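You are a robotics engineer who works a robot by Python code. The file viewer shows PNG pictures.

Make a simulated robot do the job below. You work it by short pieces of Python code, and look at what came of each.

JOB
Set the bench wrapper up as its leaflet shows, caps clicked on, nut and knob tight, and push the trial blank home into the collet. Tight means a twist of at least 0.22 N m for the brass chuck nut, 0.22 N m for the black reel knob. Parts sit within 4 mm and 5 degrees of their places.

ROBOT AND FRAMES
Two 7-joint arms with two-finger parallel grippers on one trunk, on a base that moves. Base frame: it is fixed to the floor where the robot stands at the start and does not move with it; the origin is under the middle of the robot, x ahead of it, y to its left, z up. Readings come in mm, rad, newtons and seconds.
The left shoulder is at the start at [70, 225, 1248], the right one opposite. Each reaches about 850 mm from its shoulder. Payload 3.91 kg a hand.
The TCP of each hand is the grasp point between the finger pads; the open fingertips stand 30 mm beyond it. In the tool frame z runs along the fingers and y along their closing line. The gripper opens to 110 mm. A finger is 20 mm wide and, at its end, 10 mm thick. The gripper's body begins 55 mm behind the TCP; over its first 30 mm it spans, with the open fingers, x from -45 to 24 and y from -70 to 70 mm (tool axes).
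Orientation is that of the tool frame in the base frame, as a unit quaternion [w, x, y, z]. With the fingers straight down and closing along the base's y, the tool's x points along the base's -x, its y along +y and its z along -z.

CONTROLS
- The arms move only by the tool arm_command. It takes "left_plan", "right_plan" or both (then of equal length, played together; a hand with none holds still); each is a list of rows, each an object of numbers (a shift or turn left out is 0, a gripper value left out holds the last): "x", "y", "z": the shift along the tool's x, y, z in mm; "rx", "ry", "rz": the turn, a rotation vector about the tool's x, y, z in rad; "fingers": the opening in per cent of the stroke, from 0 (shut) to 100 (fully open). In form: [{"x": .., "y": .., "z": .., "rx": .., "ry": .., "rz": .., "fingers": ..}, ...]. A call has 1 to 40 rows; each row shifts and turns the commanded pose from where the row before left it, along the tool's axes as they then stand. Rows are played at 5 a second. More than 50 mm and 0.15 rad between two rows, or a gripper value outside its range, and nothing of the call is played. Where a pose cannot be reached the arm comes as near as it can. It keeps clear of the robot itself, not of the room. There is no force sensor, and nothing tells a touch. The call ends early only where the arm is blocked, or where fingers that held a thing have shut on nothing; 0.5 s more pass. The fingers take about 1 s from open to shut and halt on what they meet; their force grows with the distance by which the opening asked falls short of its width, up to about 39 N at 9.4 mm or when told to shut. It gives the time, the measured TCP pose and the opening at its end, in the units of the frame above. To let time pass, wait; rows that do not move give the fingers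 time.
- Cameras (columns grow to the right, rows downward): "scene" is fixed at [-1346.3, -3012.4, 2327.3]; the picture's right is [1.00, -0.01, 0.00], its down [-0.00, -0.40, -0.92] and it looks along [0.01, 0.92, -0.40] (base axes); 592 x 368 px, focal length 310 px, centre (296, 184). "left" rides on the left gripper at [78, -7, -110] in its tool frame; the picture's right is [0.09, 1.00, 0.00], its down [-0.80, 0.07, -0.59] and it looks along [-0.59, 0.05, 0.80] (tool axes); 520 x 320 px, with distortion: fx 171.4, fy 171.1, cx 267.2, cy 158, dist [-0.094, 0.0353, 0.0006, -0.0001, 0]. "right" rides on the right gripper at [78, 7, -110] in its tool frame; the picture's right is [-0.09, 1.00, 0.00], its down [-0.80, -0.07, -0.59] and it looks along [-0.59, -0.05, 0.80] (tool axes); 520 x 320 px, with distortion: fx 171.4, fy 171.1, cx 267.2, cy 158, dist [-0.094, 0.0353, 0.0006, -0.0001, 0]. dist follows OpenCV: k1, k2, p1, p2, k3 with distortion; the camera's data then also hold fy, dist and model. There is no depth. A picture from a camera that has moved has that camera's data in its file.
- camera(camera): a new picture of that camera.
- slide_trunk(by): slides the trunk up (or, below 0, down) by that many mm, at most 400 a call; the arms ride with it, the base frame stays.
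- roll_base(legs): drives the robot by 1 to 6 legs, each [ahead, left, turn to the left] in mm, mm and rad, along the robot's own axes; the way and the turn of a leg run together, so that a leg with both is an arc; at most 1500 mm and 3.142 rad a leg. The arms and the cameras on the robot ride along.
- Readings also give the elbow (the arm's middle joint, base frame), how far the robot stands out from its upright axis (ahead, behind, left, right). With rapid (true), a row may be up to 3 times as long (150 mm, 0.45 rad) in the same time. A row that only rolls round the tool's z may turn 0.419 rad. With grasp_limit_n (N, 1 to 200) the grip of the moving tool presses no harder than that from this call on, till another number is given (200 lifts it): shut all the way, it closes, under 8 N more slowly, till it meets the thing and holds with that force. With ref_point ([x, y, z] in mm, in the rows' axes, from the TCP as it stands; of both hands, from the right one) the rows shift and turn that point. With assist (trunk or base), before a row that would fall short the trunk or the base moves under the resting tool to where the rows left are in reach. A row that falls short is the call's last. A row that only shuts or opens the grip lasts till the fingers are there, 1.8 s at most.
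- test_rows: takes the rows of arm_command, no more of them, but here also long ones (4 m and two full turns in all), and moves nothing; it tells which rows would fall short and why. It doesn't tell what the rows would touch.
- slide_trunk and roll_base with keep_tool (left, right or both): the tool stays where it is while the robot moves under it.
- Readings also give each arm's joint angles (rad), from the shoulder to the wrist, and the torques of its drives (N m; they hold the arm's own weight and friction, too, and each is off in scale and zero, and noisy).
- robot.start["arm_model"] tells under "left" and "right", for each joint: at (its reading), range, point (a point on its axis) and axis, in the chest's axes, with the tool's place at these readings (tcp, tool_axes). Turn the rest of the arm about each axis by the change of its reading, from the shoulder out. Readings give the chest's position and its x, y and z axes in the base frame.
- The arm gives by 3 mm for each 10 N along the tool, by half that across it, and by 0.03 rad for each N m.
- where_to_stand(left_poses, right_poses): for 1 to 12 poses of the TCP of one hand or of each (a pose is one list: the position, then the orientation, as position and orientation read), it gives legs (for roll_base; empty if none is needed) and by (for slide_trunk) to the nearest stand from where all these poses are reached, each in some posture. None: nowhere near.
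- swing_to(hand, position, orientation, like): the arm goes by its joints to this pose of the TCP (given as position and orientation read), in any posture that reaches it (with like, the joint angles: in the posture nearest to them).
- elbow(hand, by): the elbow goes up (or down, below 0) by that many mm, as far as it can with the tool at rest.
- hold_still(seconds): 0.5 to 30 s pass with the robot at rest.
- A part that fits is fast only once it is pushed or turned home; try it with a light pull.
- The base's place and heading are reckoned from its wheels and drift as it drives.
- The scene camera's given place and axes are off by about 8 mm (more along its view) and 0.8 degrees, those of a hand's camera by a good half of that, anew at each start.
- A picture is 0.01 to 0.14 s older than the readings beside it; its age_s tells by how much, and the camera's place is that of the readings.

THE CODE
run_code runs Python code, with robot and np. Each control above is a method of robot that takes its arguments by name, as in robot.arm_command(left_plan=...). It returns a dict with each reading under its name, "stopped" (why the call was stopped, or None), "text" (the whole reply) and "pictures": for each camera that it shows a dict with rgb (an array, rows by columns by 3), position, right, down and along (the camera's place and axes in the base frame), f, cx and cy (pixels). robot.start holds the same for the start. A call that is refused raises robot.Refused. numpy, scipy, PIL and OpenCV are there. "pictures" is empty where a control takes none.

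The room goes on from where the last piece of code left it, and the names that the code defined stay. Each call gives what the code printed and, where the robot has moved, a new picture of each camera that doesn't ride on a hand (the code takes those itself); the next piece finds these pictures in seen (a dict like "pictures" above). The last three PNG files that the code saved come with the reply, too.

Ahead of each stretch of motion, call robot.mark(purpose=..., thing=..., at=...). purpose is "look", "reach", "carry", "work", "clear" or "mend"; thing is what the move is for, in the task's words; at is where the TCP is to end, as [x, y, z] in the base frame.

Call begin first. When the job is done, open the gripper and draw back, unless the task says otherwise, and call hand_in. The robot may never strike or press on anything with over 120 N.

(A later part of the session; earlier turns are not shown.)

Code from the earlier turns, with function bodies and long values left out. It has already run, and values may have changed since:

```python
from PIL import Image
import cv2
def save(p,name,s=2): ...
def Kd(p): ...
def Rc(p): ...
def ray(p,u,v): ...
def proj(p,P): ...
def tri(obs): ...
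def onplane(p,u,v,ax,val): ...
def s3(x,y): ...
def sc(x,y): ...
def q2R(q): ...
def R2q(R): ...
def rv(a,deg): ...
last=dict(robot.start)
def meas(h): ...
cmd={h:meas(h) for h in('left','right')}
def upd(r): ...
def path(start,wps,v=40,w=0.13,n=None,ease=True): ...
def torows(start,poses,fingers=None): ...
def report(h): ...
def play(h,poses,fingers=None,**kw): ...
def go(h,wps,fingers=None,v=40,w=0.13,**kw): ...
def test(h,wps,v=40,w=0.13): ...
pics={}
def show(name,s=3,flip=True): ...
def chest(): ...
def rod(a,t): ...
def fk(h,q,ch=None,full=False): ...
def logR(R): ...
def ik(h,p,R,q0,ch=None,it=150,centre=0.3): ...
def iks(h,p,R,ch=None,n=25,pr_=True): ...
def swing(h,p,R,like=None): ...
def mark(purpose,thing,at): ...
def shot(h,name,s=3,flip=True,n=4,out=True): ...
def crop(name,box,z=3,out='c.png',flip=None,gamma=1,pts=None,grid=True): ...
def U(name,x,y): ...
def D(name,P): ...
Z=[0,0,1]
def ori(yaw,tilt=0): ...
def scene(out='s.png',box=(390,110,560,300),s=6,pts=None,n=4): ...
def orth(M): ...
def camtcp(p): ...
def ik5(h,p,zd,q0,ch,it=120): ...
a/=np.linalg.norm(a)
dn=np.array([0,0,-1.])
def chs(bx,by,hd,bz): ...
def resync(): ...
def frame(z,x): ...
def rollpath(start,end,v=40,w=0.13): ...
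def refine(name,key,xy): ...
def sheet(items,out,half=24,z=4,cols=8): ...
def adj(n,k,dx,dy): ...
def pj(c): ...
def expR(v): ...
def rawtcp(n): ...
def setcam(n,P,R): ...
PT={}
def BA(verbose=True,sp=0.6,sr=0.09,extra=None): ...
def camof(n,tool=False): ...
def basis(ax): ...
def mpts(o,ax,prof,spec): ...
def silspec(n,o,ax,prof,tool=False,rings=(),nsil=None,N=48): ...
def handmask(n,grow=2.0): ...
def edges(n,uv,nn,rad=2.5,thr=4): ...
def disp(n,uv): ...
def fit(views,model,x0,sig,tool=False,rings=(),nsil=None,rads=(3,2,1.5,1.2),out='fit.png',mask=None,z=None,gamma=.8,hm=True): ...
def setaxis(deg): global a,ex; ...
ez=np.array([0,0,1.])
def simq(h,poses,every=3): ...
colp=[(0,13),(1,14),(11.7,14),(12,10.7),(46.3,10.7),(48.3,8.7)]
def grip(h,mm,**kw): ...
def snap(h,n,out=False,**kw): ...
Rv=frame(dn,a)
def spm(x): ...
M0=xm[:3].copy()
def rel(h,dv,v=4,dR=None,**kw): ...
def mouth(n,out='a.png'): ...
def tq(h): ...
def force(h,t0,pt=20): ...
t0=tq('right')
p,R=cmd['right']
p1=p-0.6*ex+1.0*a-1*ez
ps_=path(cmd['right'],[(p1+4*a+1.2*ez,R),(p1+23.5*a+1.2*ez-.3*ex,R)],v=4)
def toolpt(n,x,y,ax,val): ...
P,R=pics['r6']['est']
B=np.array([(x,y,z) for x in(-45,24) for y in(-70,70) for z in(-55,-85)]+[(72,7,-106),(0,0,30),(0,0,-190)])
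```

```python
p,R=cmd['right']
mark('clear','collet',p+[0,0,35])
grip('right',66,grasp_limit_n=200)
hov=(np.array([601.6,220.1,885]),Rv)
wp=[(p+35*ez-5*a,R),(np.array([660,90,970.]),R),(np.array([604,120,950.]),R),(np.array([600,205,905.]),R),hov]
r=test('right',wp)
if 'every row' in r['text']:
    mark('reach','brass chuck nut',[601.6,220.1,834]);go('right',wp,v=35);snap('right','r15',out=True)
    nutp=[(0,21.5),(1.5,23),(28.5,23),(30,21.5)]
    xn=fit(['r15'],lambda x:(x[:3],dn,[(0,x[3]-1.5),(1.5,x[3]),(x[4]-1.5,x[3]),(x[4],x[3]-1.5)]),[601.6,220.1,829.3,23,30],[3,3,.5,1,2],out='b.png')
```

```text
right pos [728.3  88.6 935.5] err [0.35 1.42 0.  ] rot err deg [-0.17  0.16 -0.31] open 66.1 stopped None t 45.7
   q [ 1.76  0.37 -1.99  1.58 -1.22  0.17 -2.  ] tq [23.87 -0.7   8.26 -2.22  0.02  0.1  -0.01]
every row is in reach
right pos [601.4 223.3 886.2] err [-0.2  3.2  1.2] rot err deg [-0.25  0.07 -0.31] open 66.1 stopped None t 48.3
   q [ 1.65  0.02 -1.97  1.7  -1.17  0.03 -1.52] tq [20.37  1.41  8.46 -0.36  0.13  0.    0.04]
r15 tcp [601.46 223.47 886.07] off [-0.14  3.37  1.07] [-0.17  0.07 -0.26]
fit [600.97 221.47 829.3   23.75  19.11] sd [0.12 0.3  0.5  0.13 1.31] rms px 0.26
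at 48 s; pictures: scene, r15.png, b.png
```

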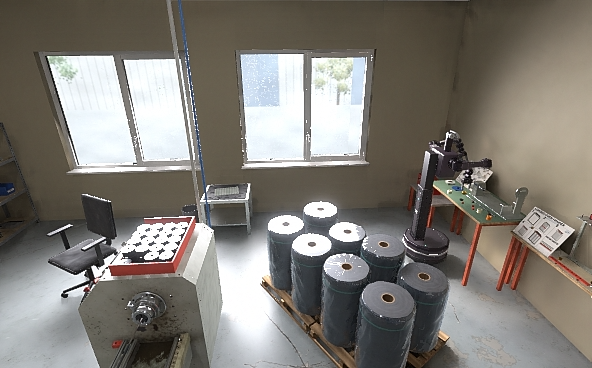

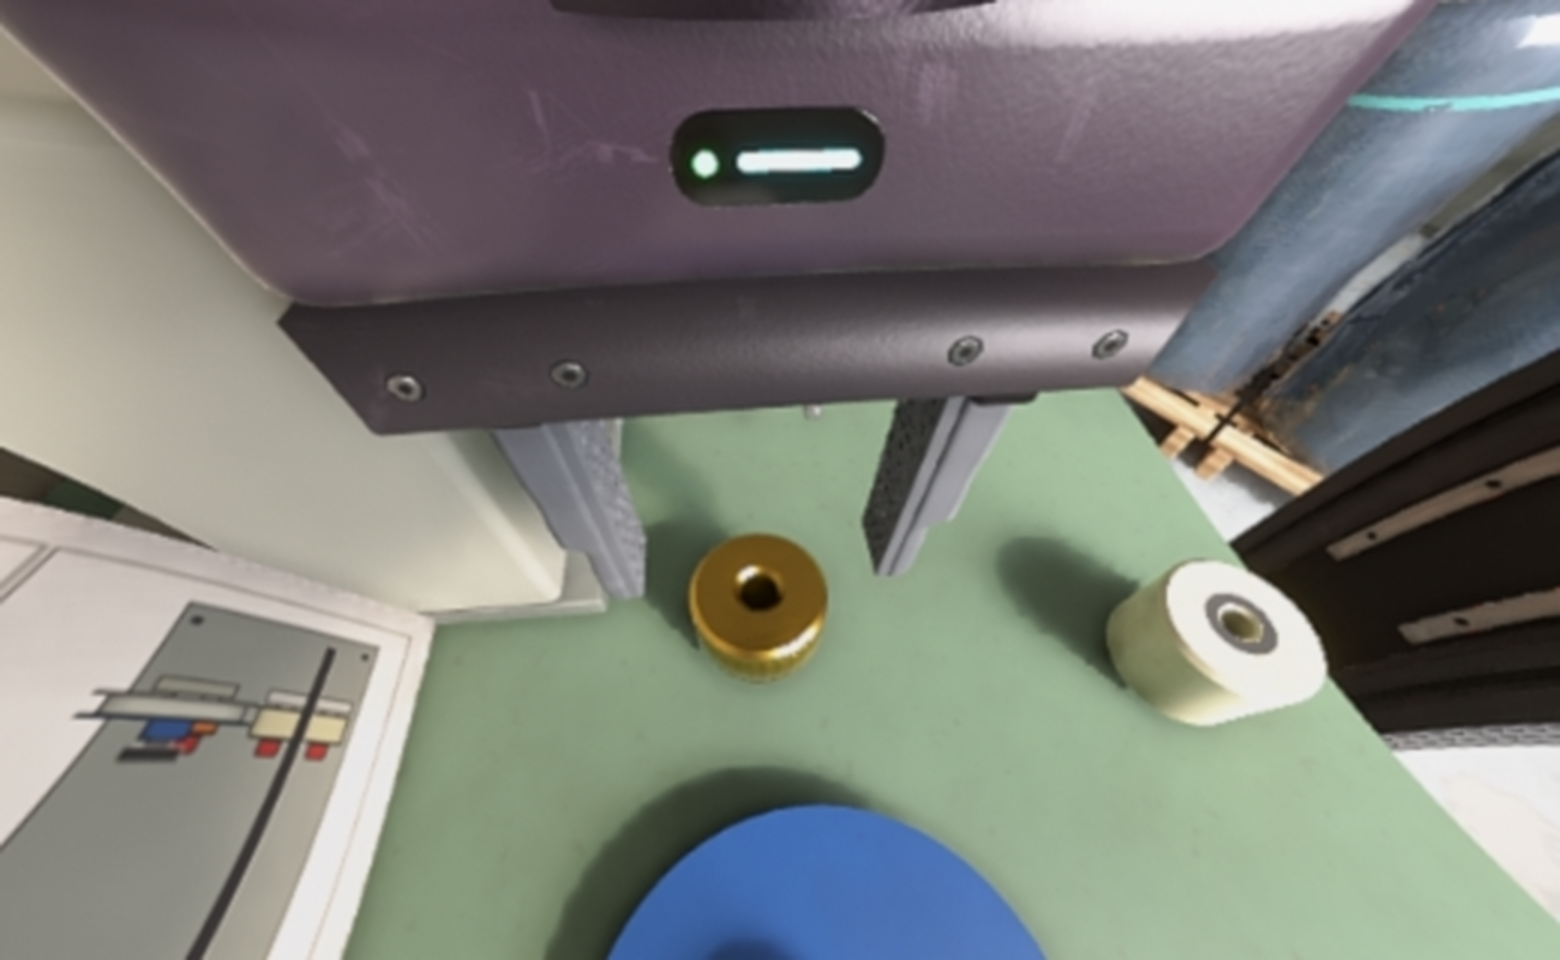

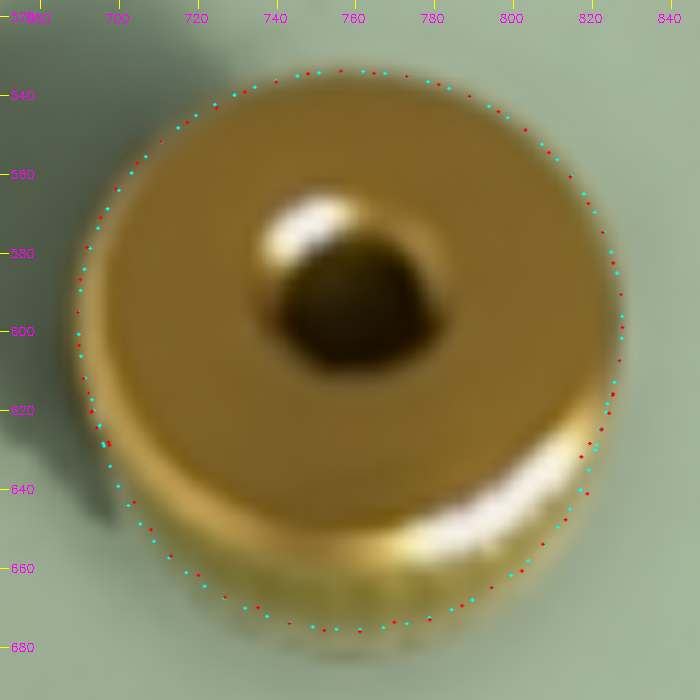

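```python
N0=onplane(*U('r15',759.3,590),2,829.3);print(N0)
tgt=(np.array([601.0,221.3-2.0,833.5]),rv([1,0,0],0.15)@Rv)
go('right',[tgt],v=16)
snap('right','r16')
nutp=[(0,21.7),(2,23.7),(28,23.7),(30,21.7)]
xh=fit(['r16'],lambda x:(x[:3],[0,0,1],nutp+[(0,x[3])]),[0,0,4.5,8],[3,3,.5,1],tool=True,rings=(4,),nsil=4,out='b.png',rads=(2,1.5,1))
```

```text
[600.68 221.11 829.3 ]
right pos [601.8 221.  833.2] err [ 0.8  1.7 -0.3] rot err deg [-0.32  0.16 -0.15] open 66.1 stopped None t 49.9
   q [ 1.55 -0.01 -2.06  1.62 -1.09 -0.04 -1.58] tq [19.95  0.35  7.88 -0.46  0.05  0.1  -0.07]
r16 tcp [601.21 220.06 833.22] off [ 0.21  0.76 -0.28] [-0.29  0.09 -0.14]
fit [1.66 0.65 2.73 8.73] sd [0.22 0.08 0.34 0.12] rms px 0.34
at 50 s; pictures: scene, b.png
```

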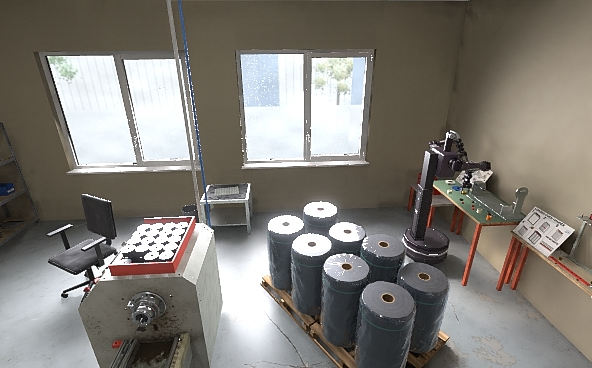

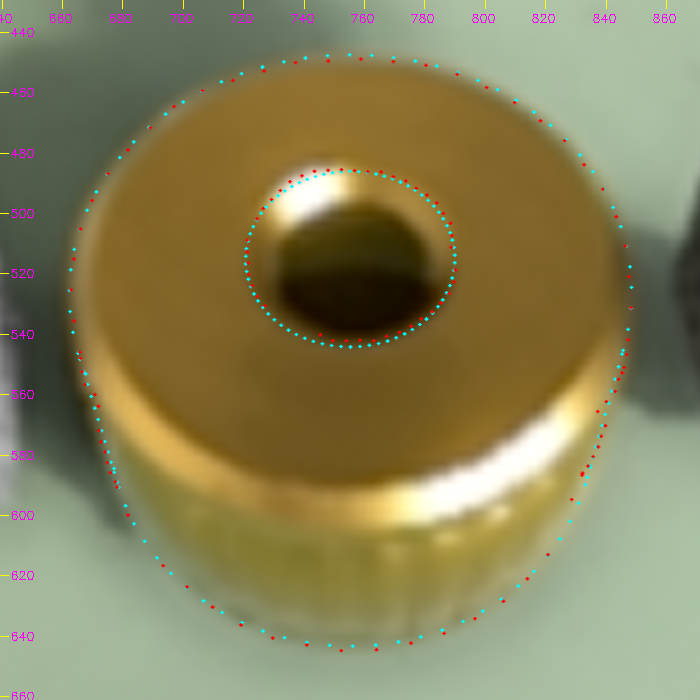

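```python
grip('right',0)
snap('right','r17')
def held(n,prof,x0,sig=(3,3,.5,.005,.005),ring=None,out='b.png',**kw):
    if ring: return fit([n],lambda x:(x[:3],[x[3],x[4],1],prof+[(0,x[5])]),[*x0,ring],[*sig,.5],tool=True,rings=(len(prof),),nsil=len(prof),out=out,rads=(2,1.5,1),**kw)
    return fit([n],lambda x:(x[:3],[x[3],x[4],1],prof),x0,sig,tool=True,out=out,rads=(2,1.5,1),**kw)
xh=held('r17',nutp,[1.3,0,3.3,0,0],ring=8.7,out=None)
Rs=frame(a,ez)
def at_axis(M,R,s,off): return (M+R[:,2]*s-R@np.array(off,float),R)
R1=Rs@rv(Z,-45)
pre=at_axis(M0,R1,-21,[1.3,0,33.3]);print(pre[0])
p0,R0=cmd['right']
def mix(Ra,Rb,f): return Ra@expR(logR(Ra.T@Rb)*f)
wp=[(p0+[-3,-5,65],R0),(np.array([595,90,945.]),mix(R0,R1,.2)),(np.array([660,25,955.]),mix(R0,R1,.7)),(pre[0]-12*a+12*ez-10*ex,R1),pre]
simq('right',path(cmd['right'],wp))
r=test('right',wp)
```

```text
right pos [601.9 220.9 833.4] err [ 0.9  1.6 -0.1] rot err deg [-0.07 -0.08 -0.15] open 47.2 stopped None t 51.3
   q [ 1.55 -0.   -2.06  1.62 -1.08 -0.05 -1.58] tq [18.44  0.03  7.37 -0.1   0.09  0.07 -0.05]
r17 tcp [601.5  220.54 832.51] off [ 0.5   1.24 -0.99] [-0.04 -0.11 -0.19]
fit [1.03 0.11 3.27 0.03 0.01 8.84] sd [0.25 0.14 0.33 0.01 0.01 0.11] rms px 0.22
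[732.38  41.57 914.67]
[600.08 217.77 853.42] [ 1.6   0.02 -2.03  1.67 -1.1  -0.02 -1.56] 0.0 0.36 elb [ 601.69  -38.32 1246.33] j5 [ 601.43  217.13 1118.39] j6 [ 600.07  217.25 1043.42]
[596.31 144.32 924.68] [ 1.76  0.46 -1.99  2.09 -1.02 -0.07 -1.69] 0.0 0.43 elb [ 575.35 -166.88 1291.08] j5 [ 587.95   98.23 1185.34] j6 [ 586.36  111.22 1111.51]
[610.27  74.73 947.35] [ 1.49  1.07 -1.76  2.23 -0.89 -0.07 -2.32] 0.0 0.28 elb [ 461.5  -305.11 1232.01] j5 [ 585.38  -53.45 1177.78] j6 [ 589.1   -15.62 1113.15]
[639.82  45.18 951.9 ] [ 1.22  1.29 -1.61  2.09 -0.6   0.28 -2.79] 0.0 0.22 elb [ 398.4  -333.54 1212.4 ] j5 [ 594.22 -142.4  1130.28] j6 [ 617.86  -98.48 1074.3 ]
[675.17  25.95 948.19] [ 1.2   1.22 -1.75  1.79 -0.28  0.76 -2.98] 0.0 0.03 elb [ 413.9  -325.95 1200.47] j5 [ 624.56 -189.93 1063.56] j6 [ 664.74 -152.55 1012.47]
[723.02  28.96 926.73] [ 1.1   0.87 -1.95  1.25  0.6   1.21 -2.56] 0.0 0.44 elb [ 483.92 -267.51 1146.25] j5 [ 667.91 -191.53  941.32] j6 [ 734.7  -160.68  926.86]
[732.38  41.57 914.67] [ 1.07  0.78 -1.98  1.15  0.73  1.2  -2.46] 0.0 0.54 elb [ 496.81 -248.88 1133.08] j5 [ 676.46 -179.52  922.04] j6 [ 744.13 -148.07  914.65]
every row is in reach
at 51 s; pictures: scene
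```

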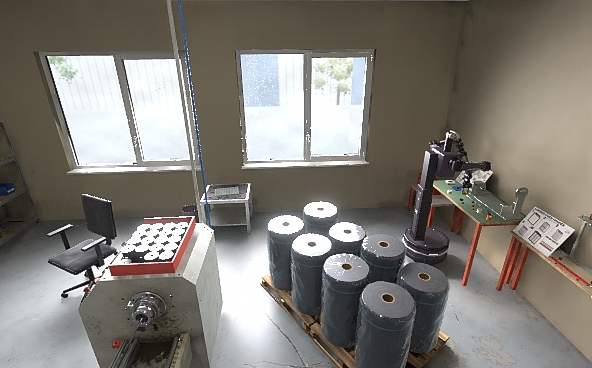

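```python
mark('carry','brass chuck nut',pre[0]+20*a)
go('right',wp,v=30,w=.12);snap('right','r18',out=True)
xh2=held('r18',nutp,[1.1,0,3.3,0,0],ring=8.8,out='b.png')
th=np.linspace(0,2*np.pi,60)
def circ(c,r,ax=None):
    _,u,v=basis(a if ax is None else ax);return c+r*(np.cos(th)[:,None]*u+np.sin(th)[:,None]*v)
crop('r18',(600,420,940,800),3,'a.png',gamma=.7,pts=np.vstack([circ(M0,16.7),circ(M0+32.85*a,25.6),PT['h1'],PT['h2']]));
```

```text
right pos [734.1  41.7 914.3] err [ 1.72  0.13 -0.37] rot err deg [-0.06 -0.36  0.08] open 47.2 stopped None t 56.4
   q [ 1.03  0.83 -1.82  1.23  0.37  1.22 -2.74] tq [21.71  4.6   8.3   2.23  1.51  0.46 -0.01]
r18 tcp [733.14  42.48 915.25] off [0.76 0.91 0.58] [-0.05 -0.31  0.03]
fit [ 1.14 -0.23  3.45  0.02  0.    8.74] sd [0.32 0.15 0.38 0.01 0.01 0.15] rms px 0.31
at 56 s; pictures: scene, r18.png, b.png, a.png
```

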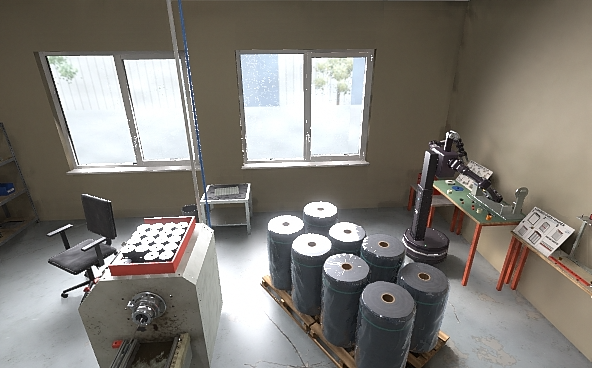

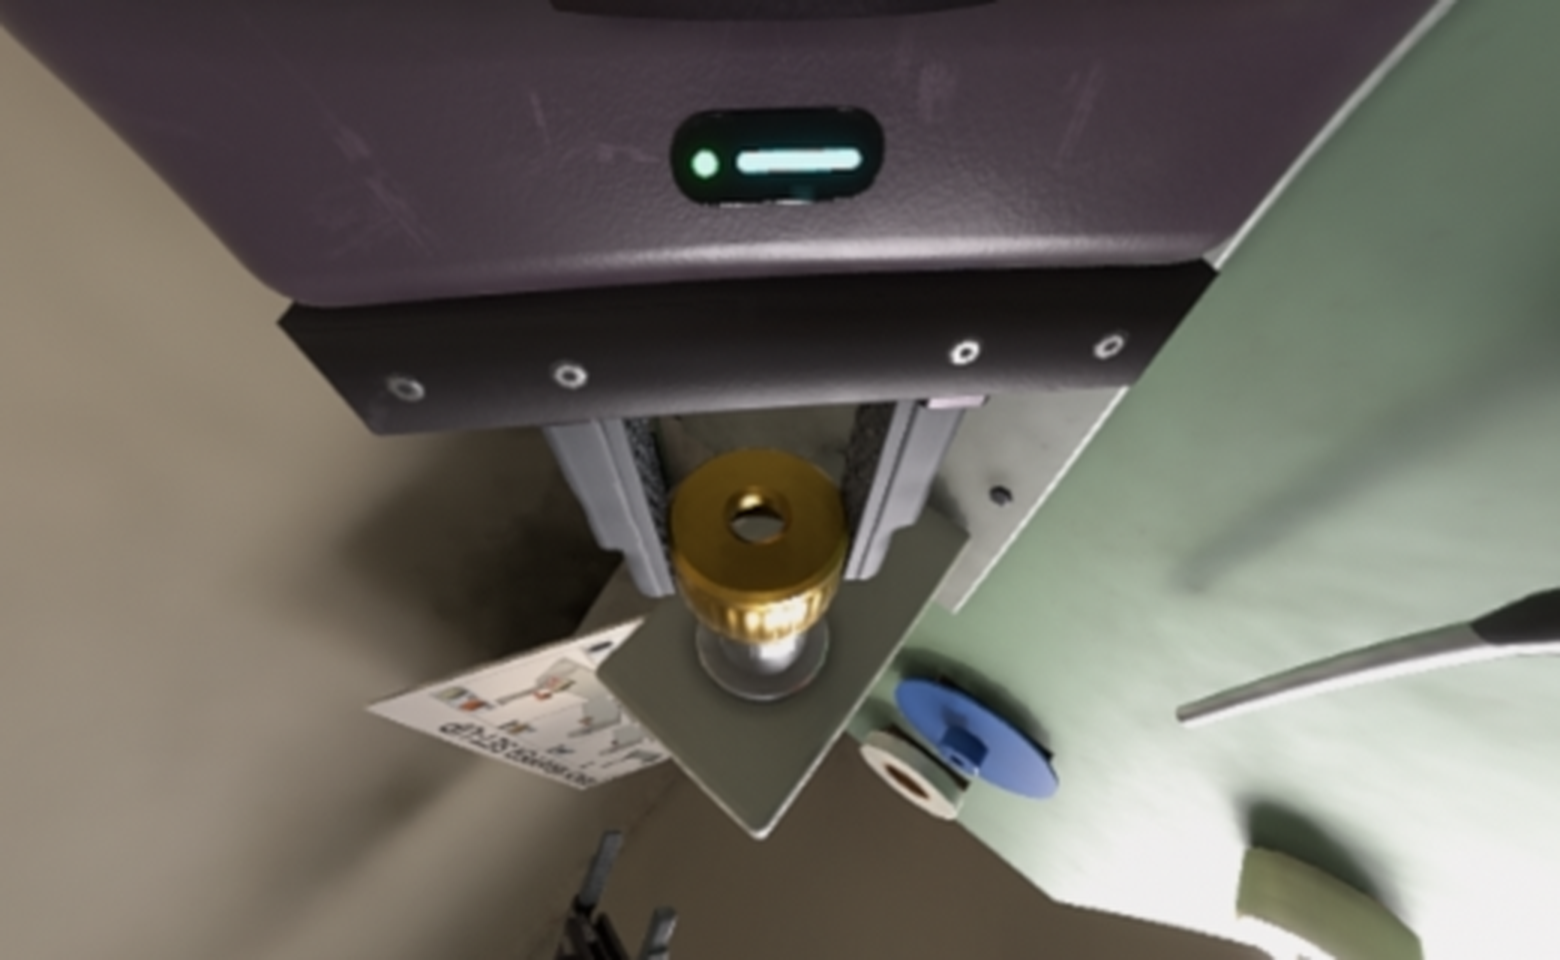

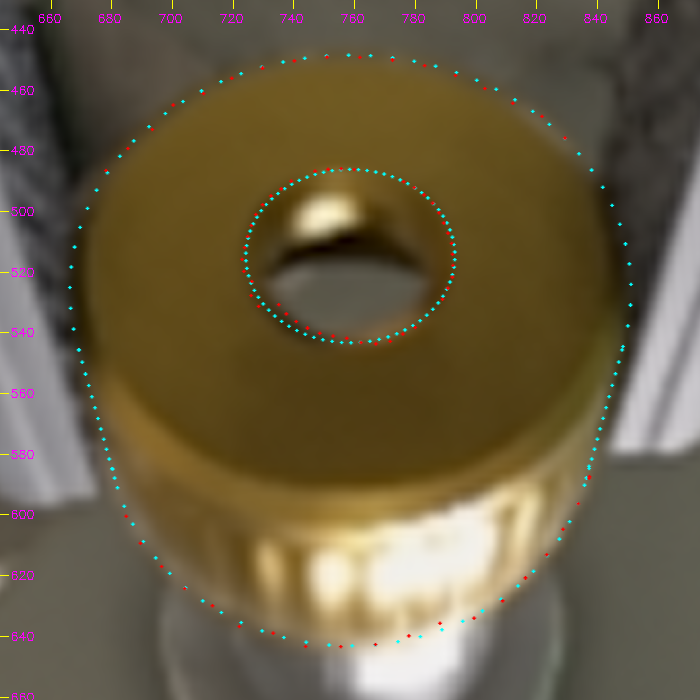

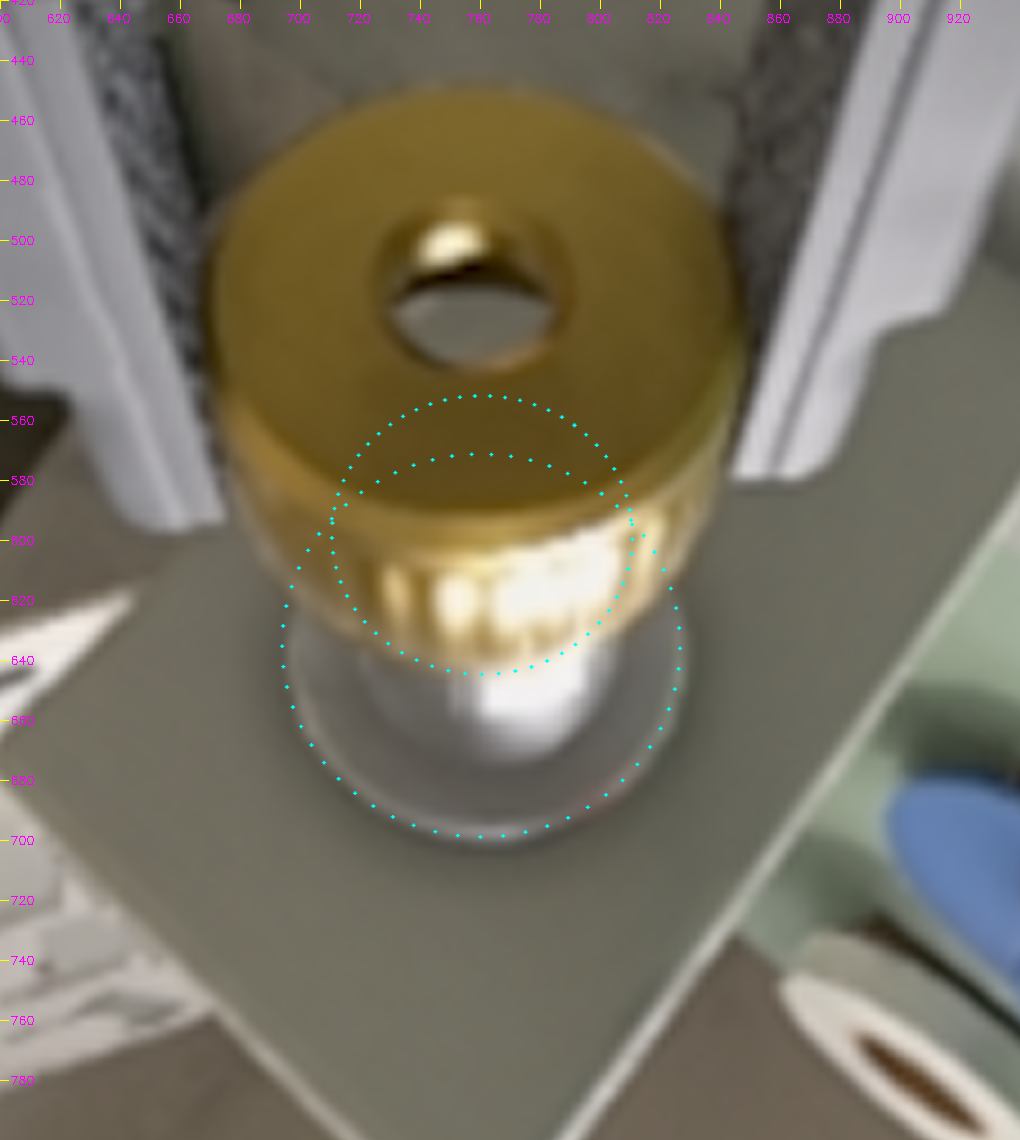

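```python
t0=tq('right');p,R=cmd['right']
p1=p+R@np.array([0.4,-1.4,0])
mark('work','brass chuck nut',p1+33*a)
go('right',[(p1+6*a,R),(p1+24*a,R)],v=5);force('right',t0)
def depth(h,n,M,ax,L):
    P,R=rawtcp(n);print('   depth %.1f'%((P+R[:,2]*L-M)@ax),'cmd depth %.1f'%((cmd[h][0]+cmd[h][1][:,2]*L-M)@ax),'axis in tool',(R.T@(M-P))[:2])
snap('right','r19');depth('right','r19',M0,a,33.3)
crop('r19',(600,420,940,800),3,'a.png',gamma=.7,pts=np.vstack([circ(M0+32.85*a,25.6)]));
```

```text
right pos [731.5  68.2 913.8] err [ 1.88  2.76 -0.16] rot err deg [ 0.   -0.18  0.05] open 47.2 stopped None t 57.9
   q [ 1.04  0.81 -1.84  1.25  0.36  1.16 -2.76] tq [21.13  4.02  8.64  2.54  1.62  0.54 -0.02]
   force by hand (ex,a,z) [-0.17  0.77  0.58] dtq7 -0.01
r19 tcp [730.99  67.78 913.61] off [ 1.36  2.34 -0.36] [-0.05 -0.19  0.  ]
   depth 5.2 cmd depth 3.0 axis in tool [2.24 0.62]
at 58 s; pictures: scene, a.png
```

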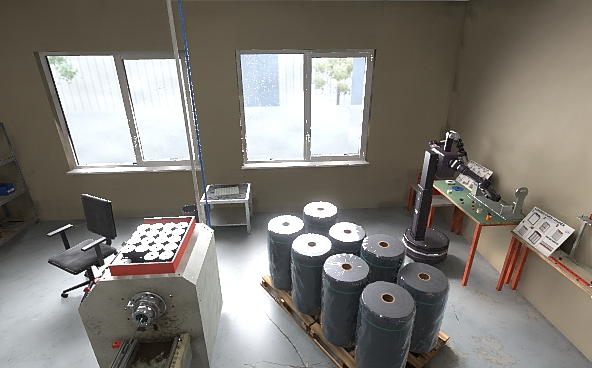

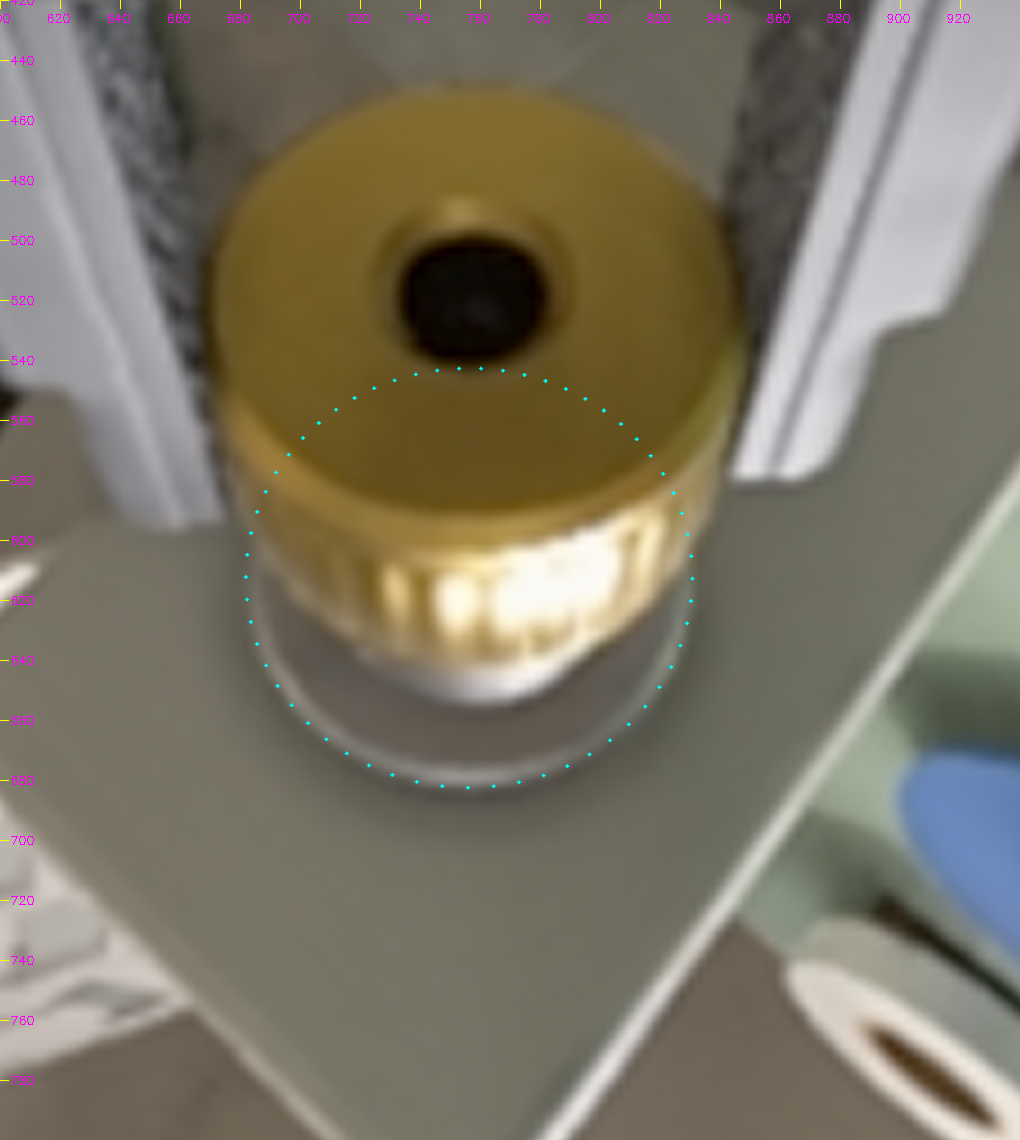

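```python
t0=(t0+tq('right'))/2
rel('right',8*a,v=3);force('right',t0)
snap('right','r20');depth('right','r20',M0,a,33.3)
crop('r20',(600,420,940,800),3,'a.png',gamma=.7,pts=np.vstack([circ(M0+32.85*a,25.6)]));
```

```text
right pos [731.7  68.1 913.6] err [ 2.57 -5.33 -0.36] rot err deg [-0.2  -0.33 -0.04] open 47.2 stopped None t 58.9
   q [ 1.05  0.8  -1.84  1.26  0.36  1.15 -2.76] tq [18.6  -2.92  7.46  5.3   1.22  0.68 -0.09]
   force by hand (ex,a,z) [-1.64 11.09 -2.29] dtq7 -0.07
r20 tcp [731.25  68.53 914.15] off [ 2.13 -4.89  0.18] [-0.2  -0.26 -0.03]
   depth 6.0 cmd depth 11.0 axis in tool [2.14 0.06]
at 59 s; pictures: scene, a.png
```

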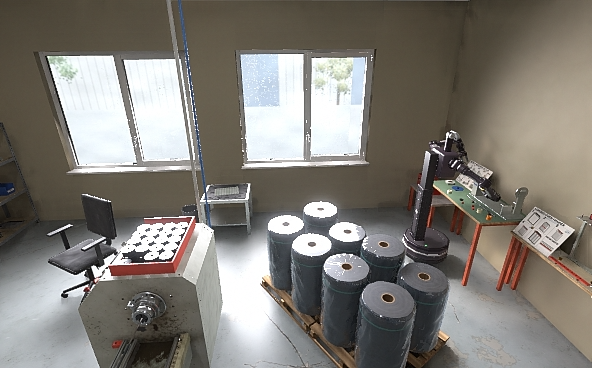

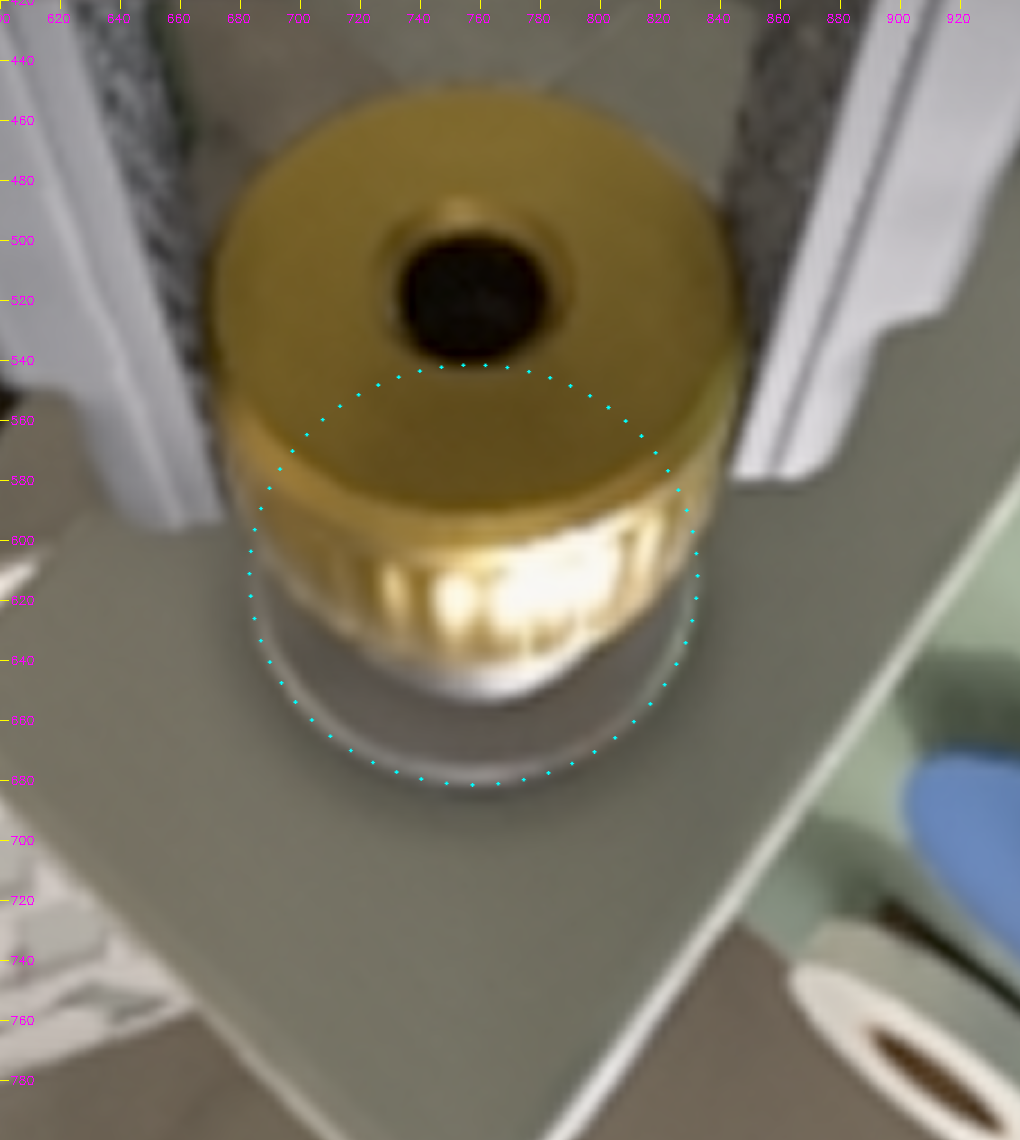

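```python
def turn(h,deg,ref,step=0.3,pre=None,post=None,**kw):
    n=int(np.ceil(abs(np.radians(deg))/step))+1;wt=np.ones(n);wt[0]=wt[-1]=.5;wt*=np.radians(deg)/wt.sum()
    rows=(pre or [])+[{'rz':float(w)} for w in wt]+(post or [])
    r=robot.arm_command(**{h+'_plan':rows},ref_point=[float(x) for x in ref],**kw);upd(r)
    p,R=cmd[h];ref=np.array(ref,float);c=p+R@ref
    for row in rows:
        c=c+R@np.array([row.get(k,0) for k in 'xyz']);R=R@expR([0,0,row.get('rz',0)])
    cmd[h]=(c-R@ref,R);report(h)
    if r['stopped']:print(r['text'])
    return r
nref=[1.4,0,20]
mark('work','brass chuck nut',cmd['right'][0])
turn('right',170,nref,pre=[{'z':-1.5}],grasp_limit_n=16);force('right',t0)
snap('right','r21');depth('right','r21',M0,a,33.3)
crop('r21',(600,420,940,800),3,'a.png',gamma=.7,pts=np.vstack([circ(M0+32.85*a,25.6)]))
xh2=held('r21',nutp,[1.1,0,3.3,0,0],sig=(3,3,2,.02,.02),ring=8.8,out='b.png')
```

```text
right pos [729.8  69.3 915.6] err [ 2.71 -2.5  -0.16] rot err deg [-0.13 -0.26  0.06] open 47.6 stopped None t 61.7
   q [ 0.78  0.77 -1.2   1.22 -0.71  1.1  -0.56] tq [21.15  1.65  8.99  6.79  0.53  1.31  0.01]
   force by hand (ex,a,z) [-6.05  5.08  2.52] dtq7 0.03
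r21 tcp [729.39  69.24 915.31] off [ 2.3  -2.56 -0.45] [-0.14 -0.31 -0.  ]
   depth 6.8 cmd depth 9.5 axis in tool [ 0.08 -0.49]
fit [-0.23 -0.06  5.34  0.03 -0.02  8.92] sd [0.52 0.15 0.76 0.01 0.01 0.14] rms px 0.22
at 62 s; pictures: scene, a.png, b.png
```

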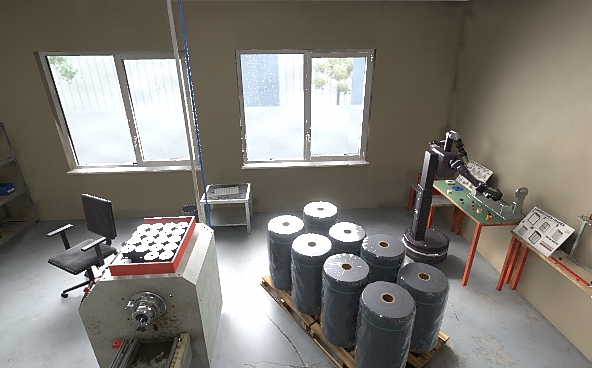

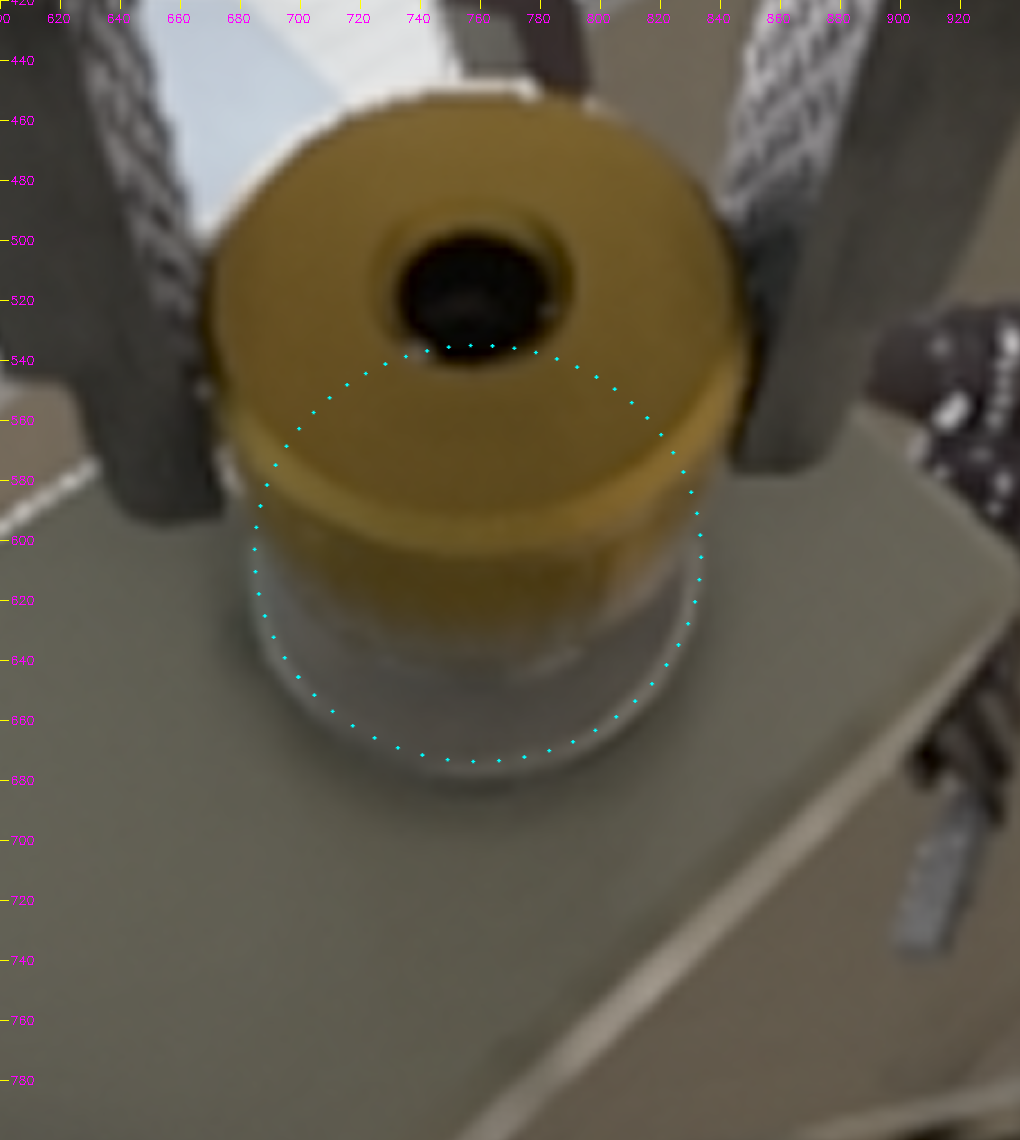

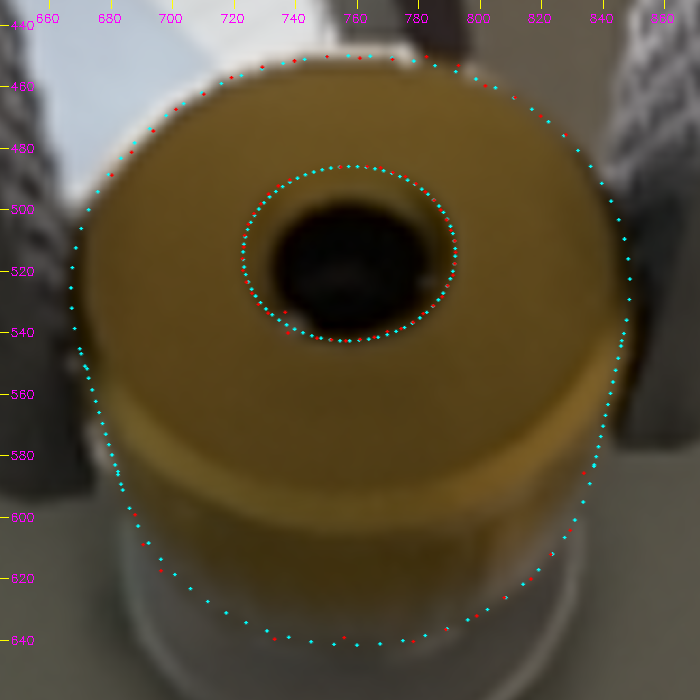

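```python
t1=tq('right')
rel('right',-8*a+1.2*ex,v=4);force('right',t1)
snap('right','r22');depth('right','r22',M0,a,33.3)
def diffshift(n1,n2,box):
    A=[cv2.cvtColor(crop(n,box,1,None,grid=False),cv2.COLOR_RGB2GRAY).astype(np.float32) for n in(n1,n2)]
    W=np.eye(2,3,dtype=np.float32)
    try: cc,W=cv2.findTransformECC(A[0],A[1],W,cv2.MOTION_TRANSLATION,(3,200,1e-6),None,1);return W[:,2],round(cc,3)
    except Exception as e: return None
print('nut',diffshift('r21','r22',(710,470,810,560)),'boss',diffshift('r21','r22',(700,650,820,700)))
```

```text
right pos [729.9  69.2 915.6] err [ 1.12  5.31 -0.16] rot err deg [-0.13 -0.11  0.06] open 47.6 stopped None t 62.8
   q [ 0.79  0.77 -1.2   1.22 -0.71  1.11 -0.56] tq [22.82 10.91 11.24  3.46  0.8   1.59  0.06]
   force by hand (ex,a,z) [  0.87 -14.85   2.26] dtq7 0.05
r22 tcp [728.88  69.51 915.5 ] off [ 0.1   5.63 -0.26] [-0.14 -0.1   0.07]
   depth 7.1 cmd depth 1.5 axis in tool [ 0.63 -0.63]
nut (array([-0.02, -0.  ], dtype=float32), 0.999) boss (array([-0.03,  0.35], dtype=float32), 0.909)
at 63 s; pictures: scene
```

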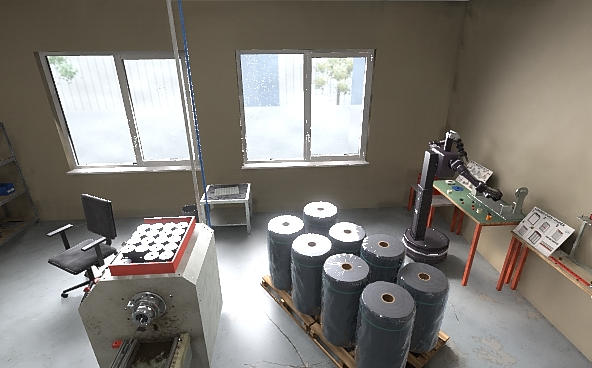

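```python
mark('work','brass chuck nut',cmd['right'][0]+5*a)
turn('right',-180,nref,step=.41,pre=[{'z':4.5,'fingers':60/1.1},{'z':0},{'z':0}])
snap('right','r23');depth('right','r23',M0,a,33.3);t0=tq('right')
xh2=held('r23',nutp,[1.1,0,3.3,0,0],sig=(3,3,2,.01,.01),ring=8.8,out='b.png')
```

```text
right pos [732.3  68.4 914.9] err [ 1.51 -0.12  0.75] rot err deg [-0.01 -0.08  0.19] open 59.7 stopped None t 65.6
   q [ 1.07  0.78 -1.91  1.23  0.49  1.15 -2.83] tq [20.47  3.01  7.67  1.63  1.4   0.24 -0.01]
r23 tcp [731.77  69.53 914.83] off [0.98 1.01 0.68] [-0.02 -0.11  0.14]
   depth 6.9 cmd depth 6.0 axis in tool [ 2.06 -0.49]
fit [ 1.46 -0.38  3.58  0.02 -0.01  8.7 ] sd [0.26 0.15 0.35 0.01 0.01 0.14] rms px 0.28
at 66 s; pictures: scene, b.png
```

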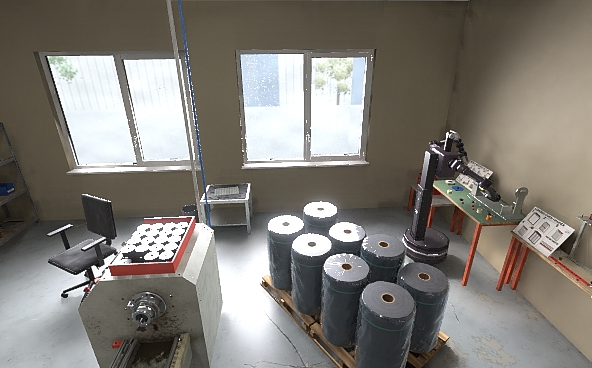

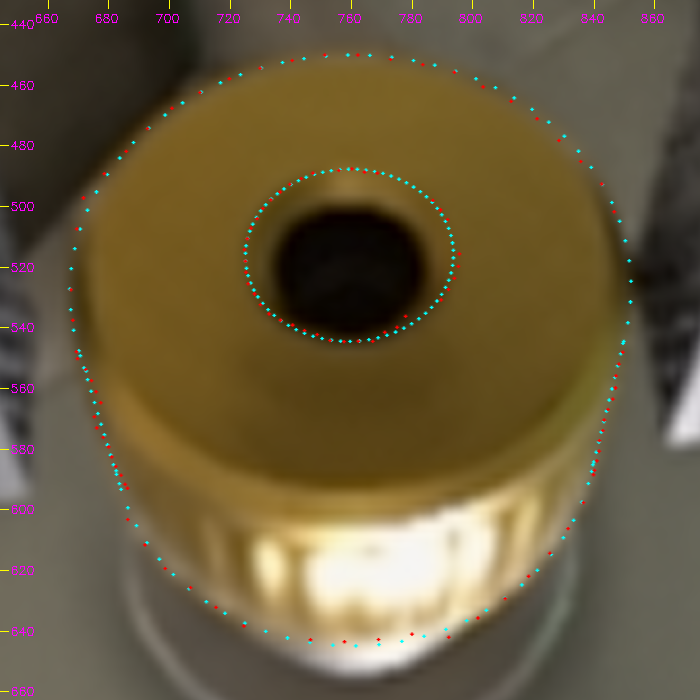

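```python
grip('right',0,grasp_limit_n=16)
for k in range(2):
    turn('right',90,nref,pre=[{'z':0.8}] if k==0 else None)
    if abs(tq('right')[6])>0.3:break
snap('right','r24');depth('right','r24',M0,a,33.3)
```

```text
right pos [731.7  69.6 914.7] err [0.91 1.08 0.55] rot err deg [-0.03 -0.    0.11] open 47.6 stopped None t 66.7
   q [ 1.07  0.78 -1.91  1.24  0.49  1.14 -2.83] tq [21.02  4.88  8.2   1.34  1.61  0.25 -0.02]
right pos [729.5  71.2 914.1] err [0.71 2.   0.29] rot err deg [ 0.05 -0.01  0.22] open 47.6 stopped None t 68.7
   q [ 0.96  0.82 -1.63  1.28  0.01  1.17 -1.61] tq [20.15  6.06  9.17  2.51  1.26  0.54  0.03]
right pos [729.3  71.8 916. ] err [0.85 2.62 0.24] rot err deg [-0.07  0.43  0.04] open 47.6 stopped None t 70.4
   q [ 0.81  0.79 -1.27  1.24 -0.58  1.12 -0.45] tq [20.25  8.15  8.61  3.96  0.44  1.25  0.02]
r24 tcp [729.14  71.71 915.57] off [ 0.69  2.53 -0.18] [-0.1   0.43  0.01]
   depth 9.3 cmd depth 6.8 axis in tool [ 0.34 -0.3 ]
at 70 s; pictures: scene
```

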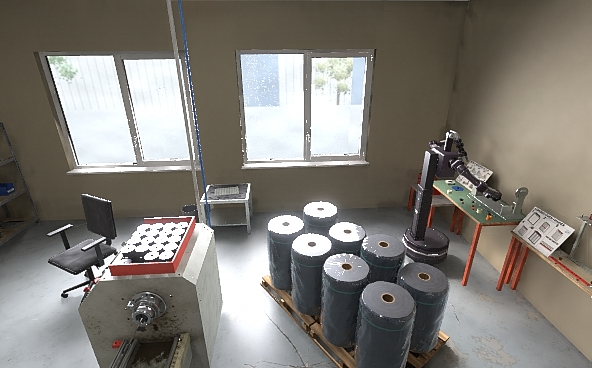

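```python
def stroke(h,ref,openmm,lim,adv,back=180,segs=(90,90),thr=.3,dz=1.0):
    turn(h,-back,ref,step=.41,pre=[{'z':adv,'fingers':openmm/1.1},{'z':0},{'z':0}])
    grip(h,0,grasp_limit_n=lim)
    for sg in segs:
        n=int(np.ceil(np.radians(sg)/.3))
        turn(h,sg,ref,pre=[{'z':dz}])
        if abs(tq(h)[6])>thr:return True
    return False
mark('work','brass chuck nut',cmd['right'][0]+4*a)
print(stroke('right',nref,60,16,1.2))
snap('right','r25');depth('right','r25',M0,a,33.3)
```

```text
right pos [732.9  71.6 915.1] err [2.23 1.08 0.95] rot err deg [-0.05 -0.18 -0.22] open 59.3 stopped None t 73.2
   q [ 1.1   0.76 -1.98  1.22  0.61  1.12 -2.74] tq [20.84  4.08  7.7   1.19  1.37  0.16  0.  ]
right pos [732.3  71.5 913.3] err [ 1.63  0.98 -0.85] rot err deg [ 0.04  0.08 -0.17] open 47.5 stopped None t 74.5
   q [ 1.09  0.76 -1.97  1.22  0.61  1.13 -2.74] tq [21.    4.2   7.36  0.77  1.39  0.08  0.09]
right pos [729.7  72.1 913.3] err [ 1.04  0.71 -0.51] rot err deg [-0.1   0.13  0.15] open 47.5 stopped None t 76.4
   q [ 0.96  0.82 -1.64  1.28  0.03  1.16 -1.59] tq [21.72  3.87 10.11  3.3   1.65  0.68 -0.02]
right pos [728.8  71.5 916.3] err [ 0.55 -0.87  0.54] rot err deg [-0.12  0.17  0.14] open 47.5 stopped None t 78.3
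   q [ 0.82  0.79 -1.29  1.25 -0.55  1.12 -0.44] tq [22.53  4.27 10.42  5.25  1.22  1.36  0.  ]
False
r25 tcp [728.91  72.17 916.04] off [ 0.66 -0.2   0.28] [-0.14  0.17  0.15]
   depth 9.8 cmd depth 10.0 axis in tool [ 0.81 -0.08]
at 78 s; pictures: scene
```

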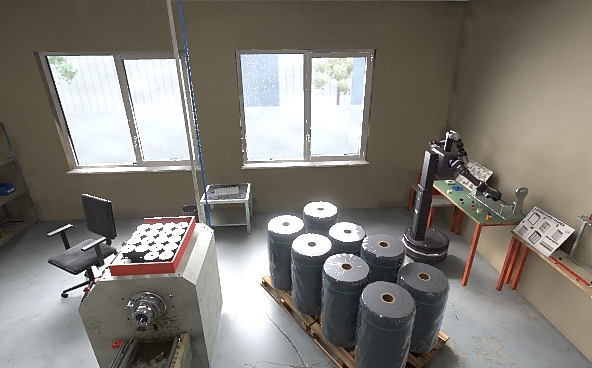

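```python
for n1,n2 in(('r22','r24'),('r24','r25')):
    print('nut',diffshift(n1,n2,(710,470,810,560)),'boss',diffshift(n1,n2,(700,650,820,700)))
Image.fromarray(np.hstack([crop(n,(650,440,870,700),2.3,None,gamma=.55) for n in('r22','r24','r25')])).save('a.png')
show('r25');print(last['text'])
```

```text
nut (array([ 0.27, -2.26], dtype=float32), 0.988) boss (array([-0.09, -2.28], dtype=float32), 0.919)
nut (array([-0.27,  2.03], dtype=float32), 0.989) boss (array([0.51, 1.2 ], dtype=float32), 0.921)
time_s: 78.3
left_position: [724.9, 568.7, 1090.3]
left_orientation: [0.233, 0.407, 0.876, -0.111]
left_opening: 110.1
left_joint angles: [1.524, 1.438, -1.267, 1.67, -1.391, 0.323, 1.002]
left_joint torques: [11.43, 1.26, 9.2, 0.29, 0.89, 0.31, 0.03]
left_elbow: [356.2, 691.2, 1253.3]
right_position: [728.8, 71.5, 916.3]
right_orientation: [-0.666, 0.681, -0.192, -0.235]
right_opening: 47.5
right_joint angles: [0.819, 0.789, -1.29, 1.25, -0.553, 1.124, -0.438]
right_joint torques: [22.53, 4.27, 10.42, 5.25, 1.22, 1.36, 0.0]
right_elbow: [469.7, -255.0, 1098.9]
right joints allow a turn about the tool's z of: [4.014, -4.014]
trunk travel left (down, up): [-743.0, 197.0]
robot x, y, heading: [227.3, 171.3, 0.0]
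stands out: [593.0, 265.0, 580.0, 495.0]
chest position: [233.3, 170.6, 1248.9]
chest axes: [[1.0, 0.0034, -0.0041], [-0.0034, 1.0, -0.0005], [0.0041, 0.0006, 1.0]]
at 78 s; pictures: a.png, r25.png
```

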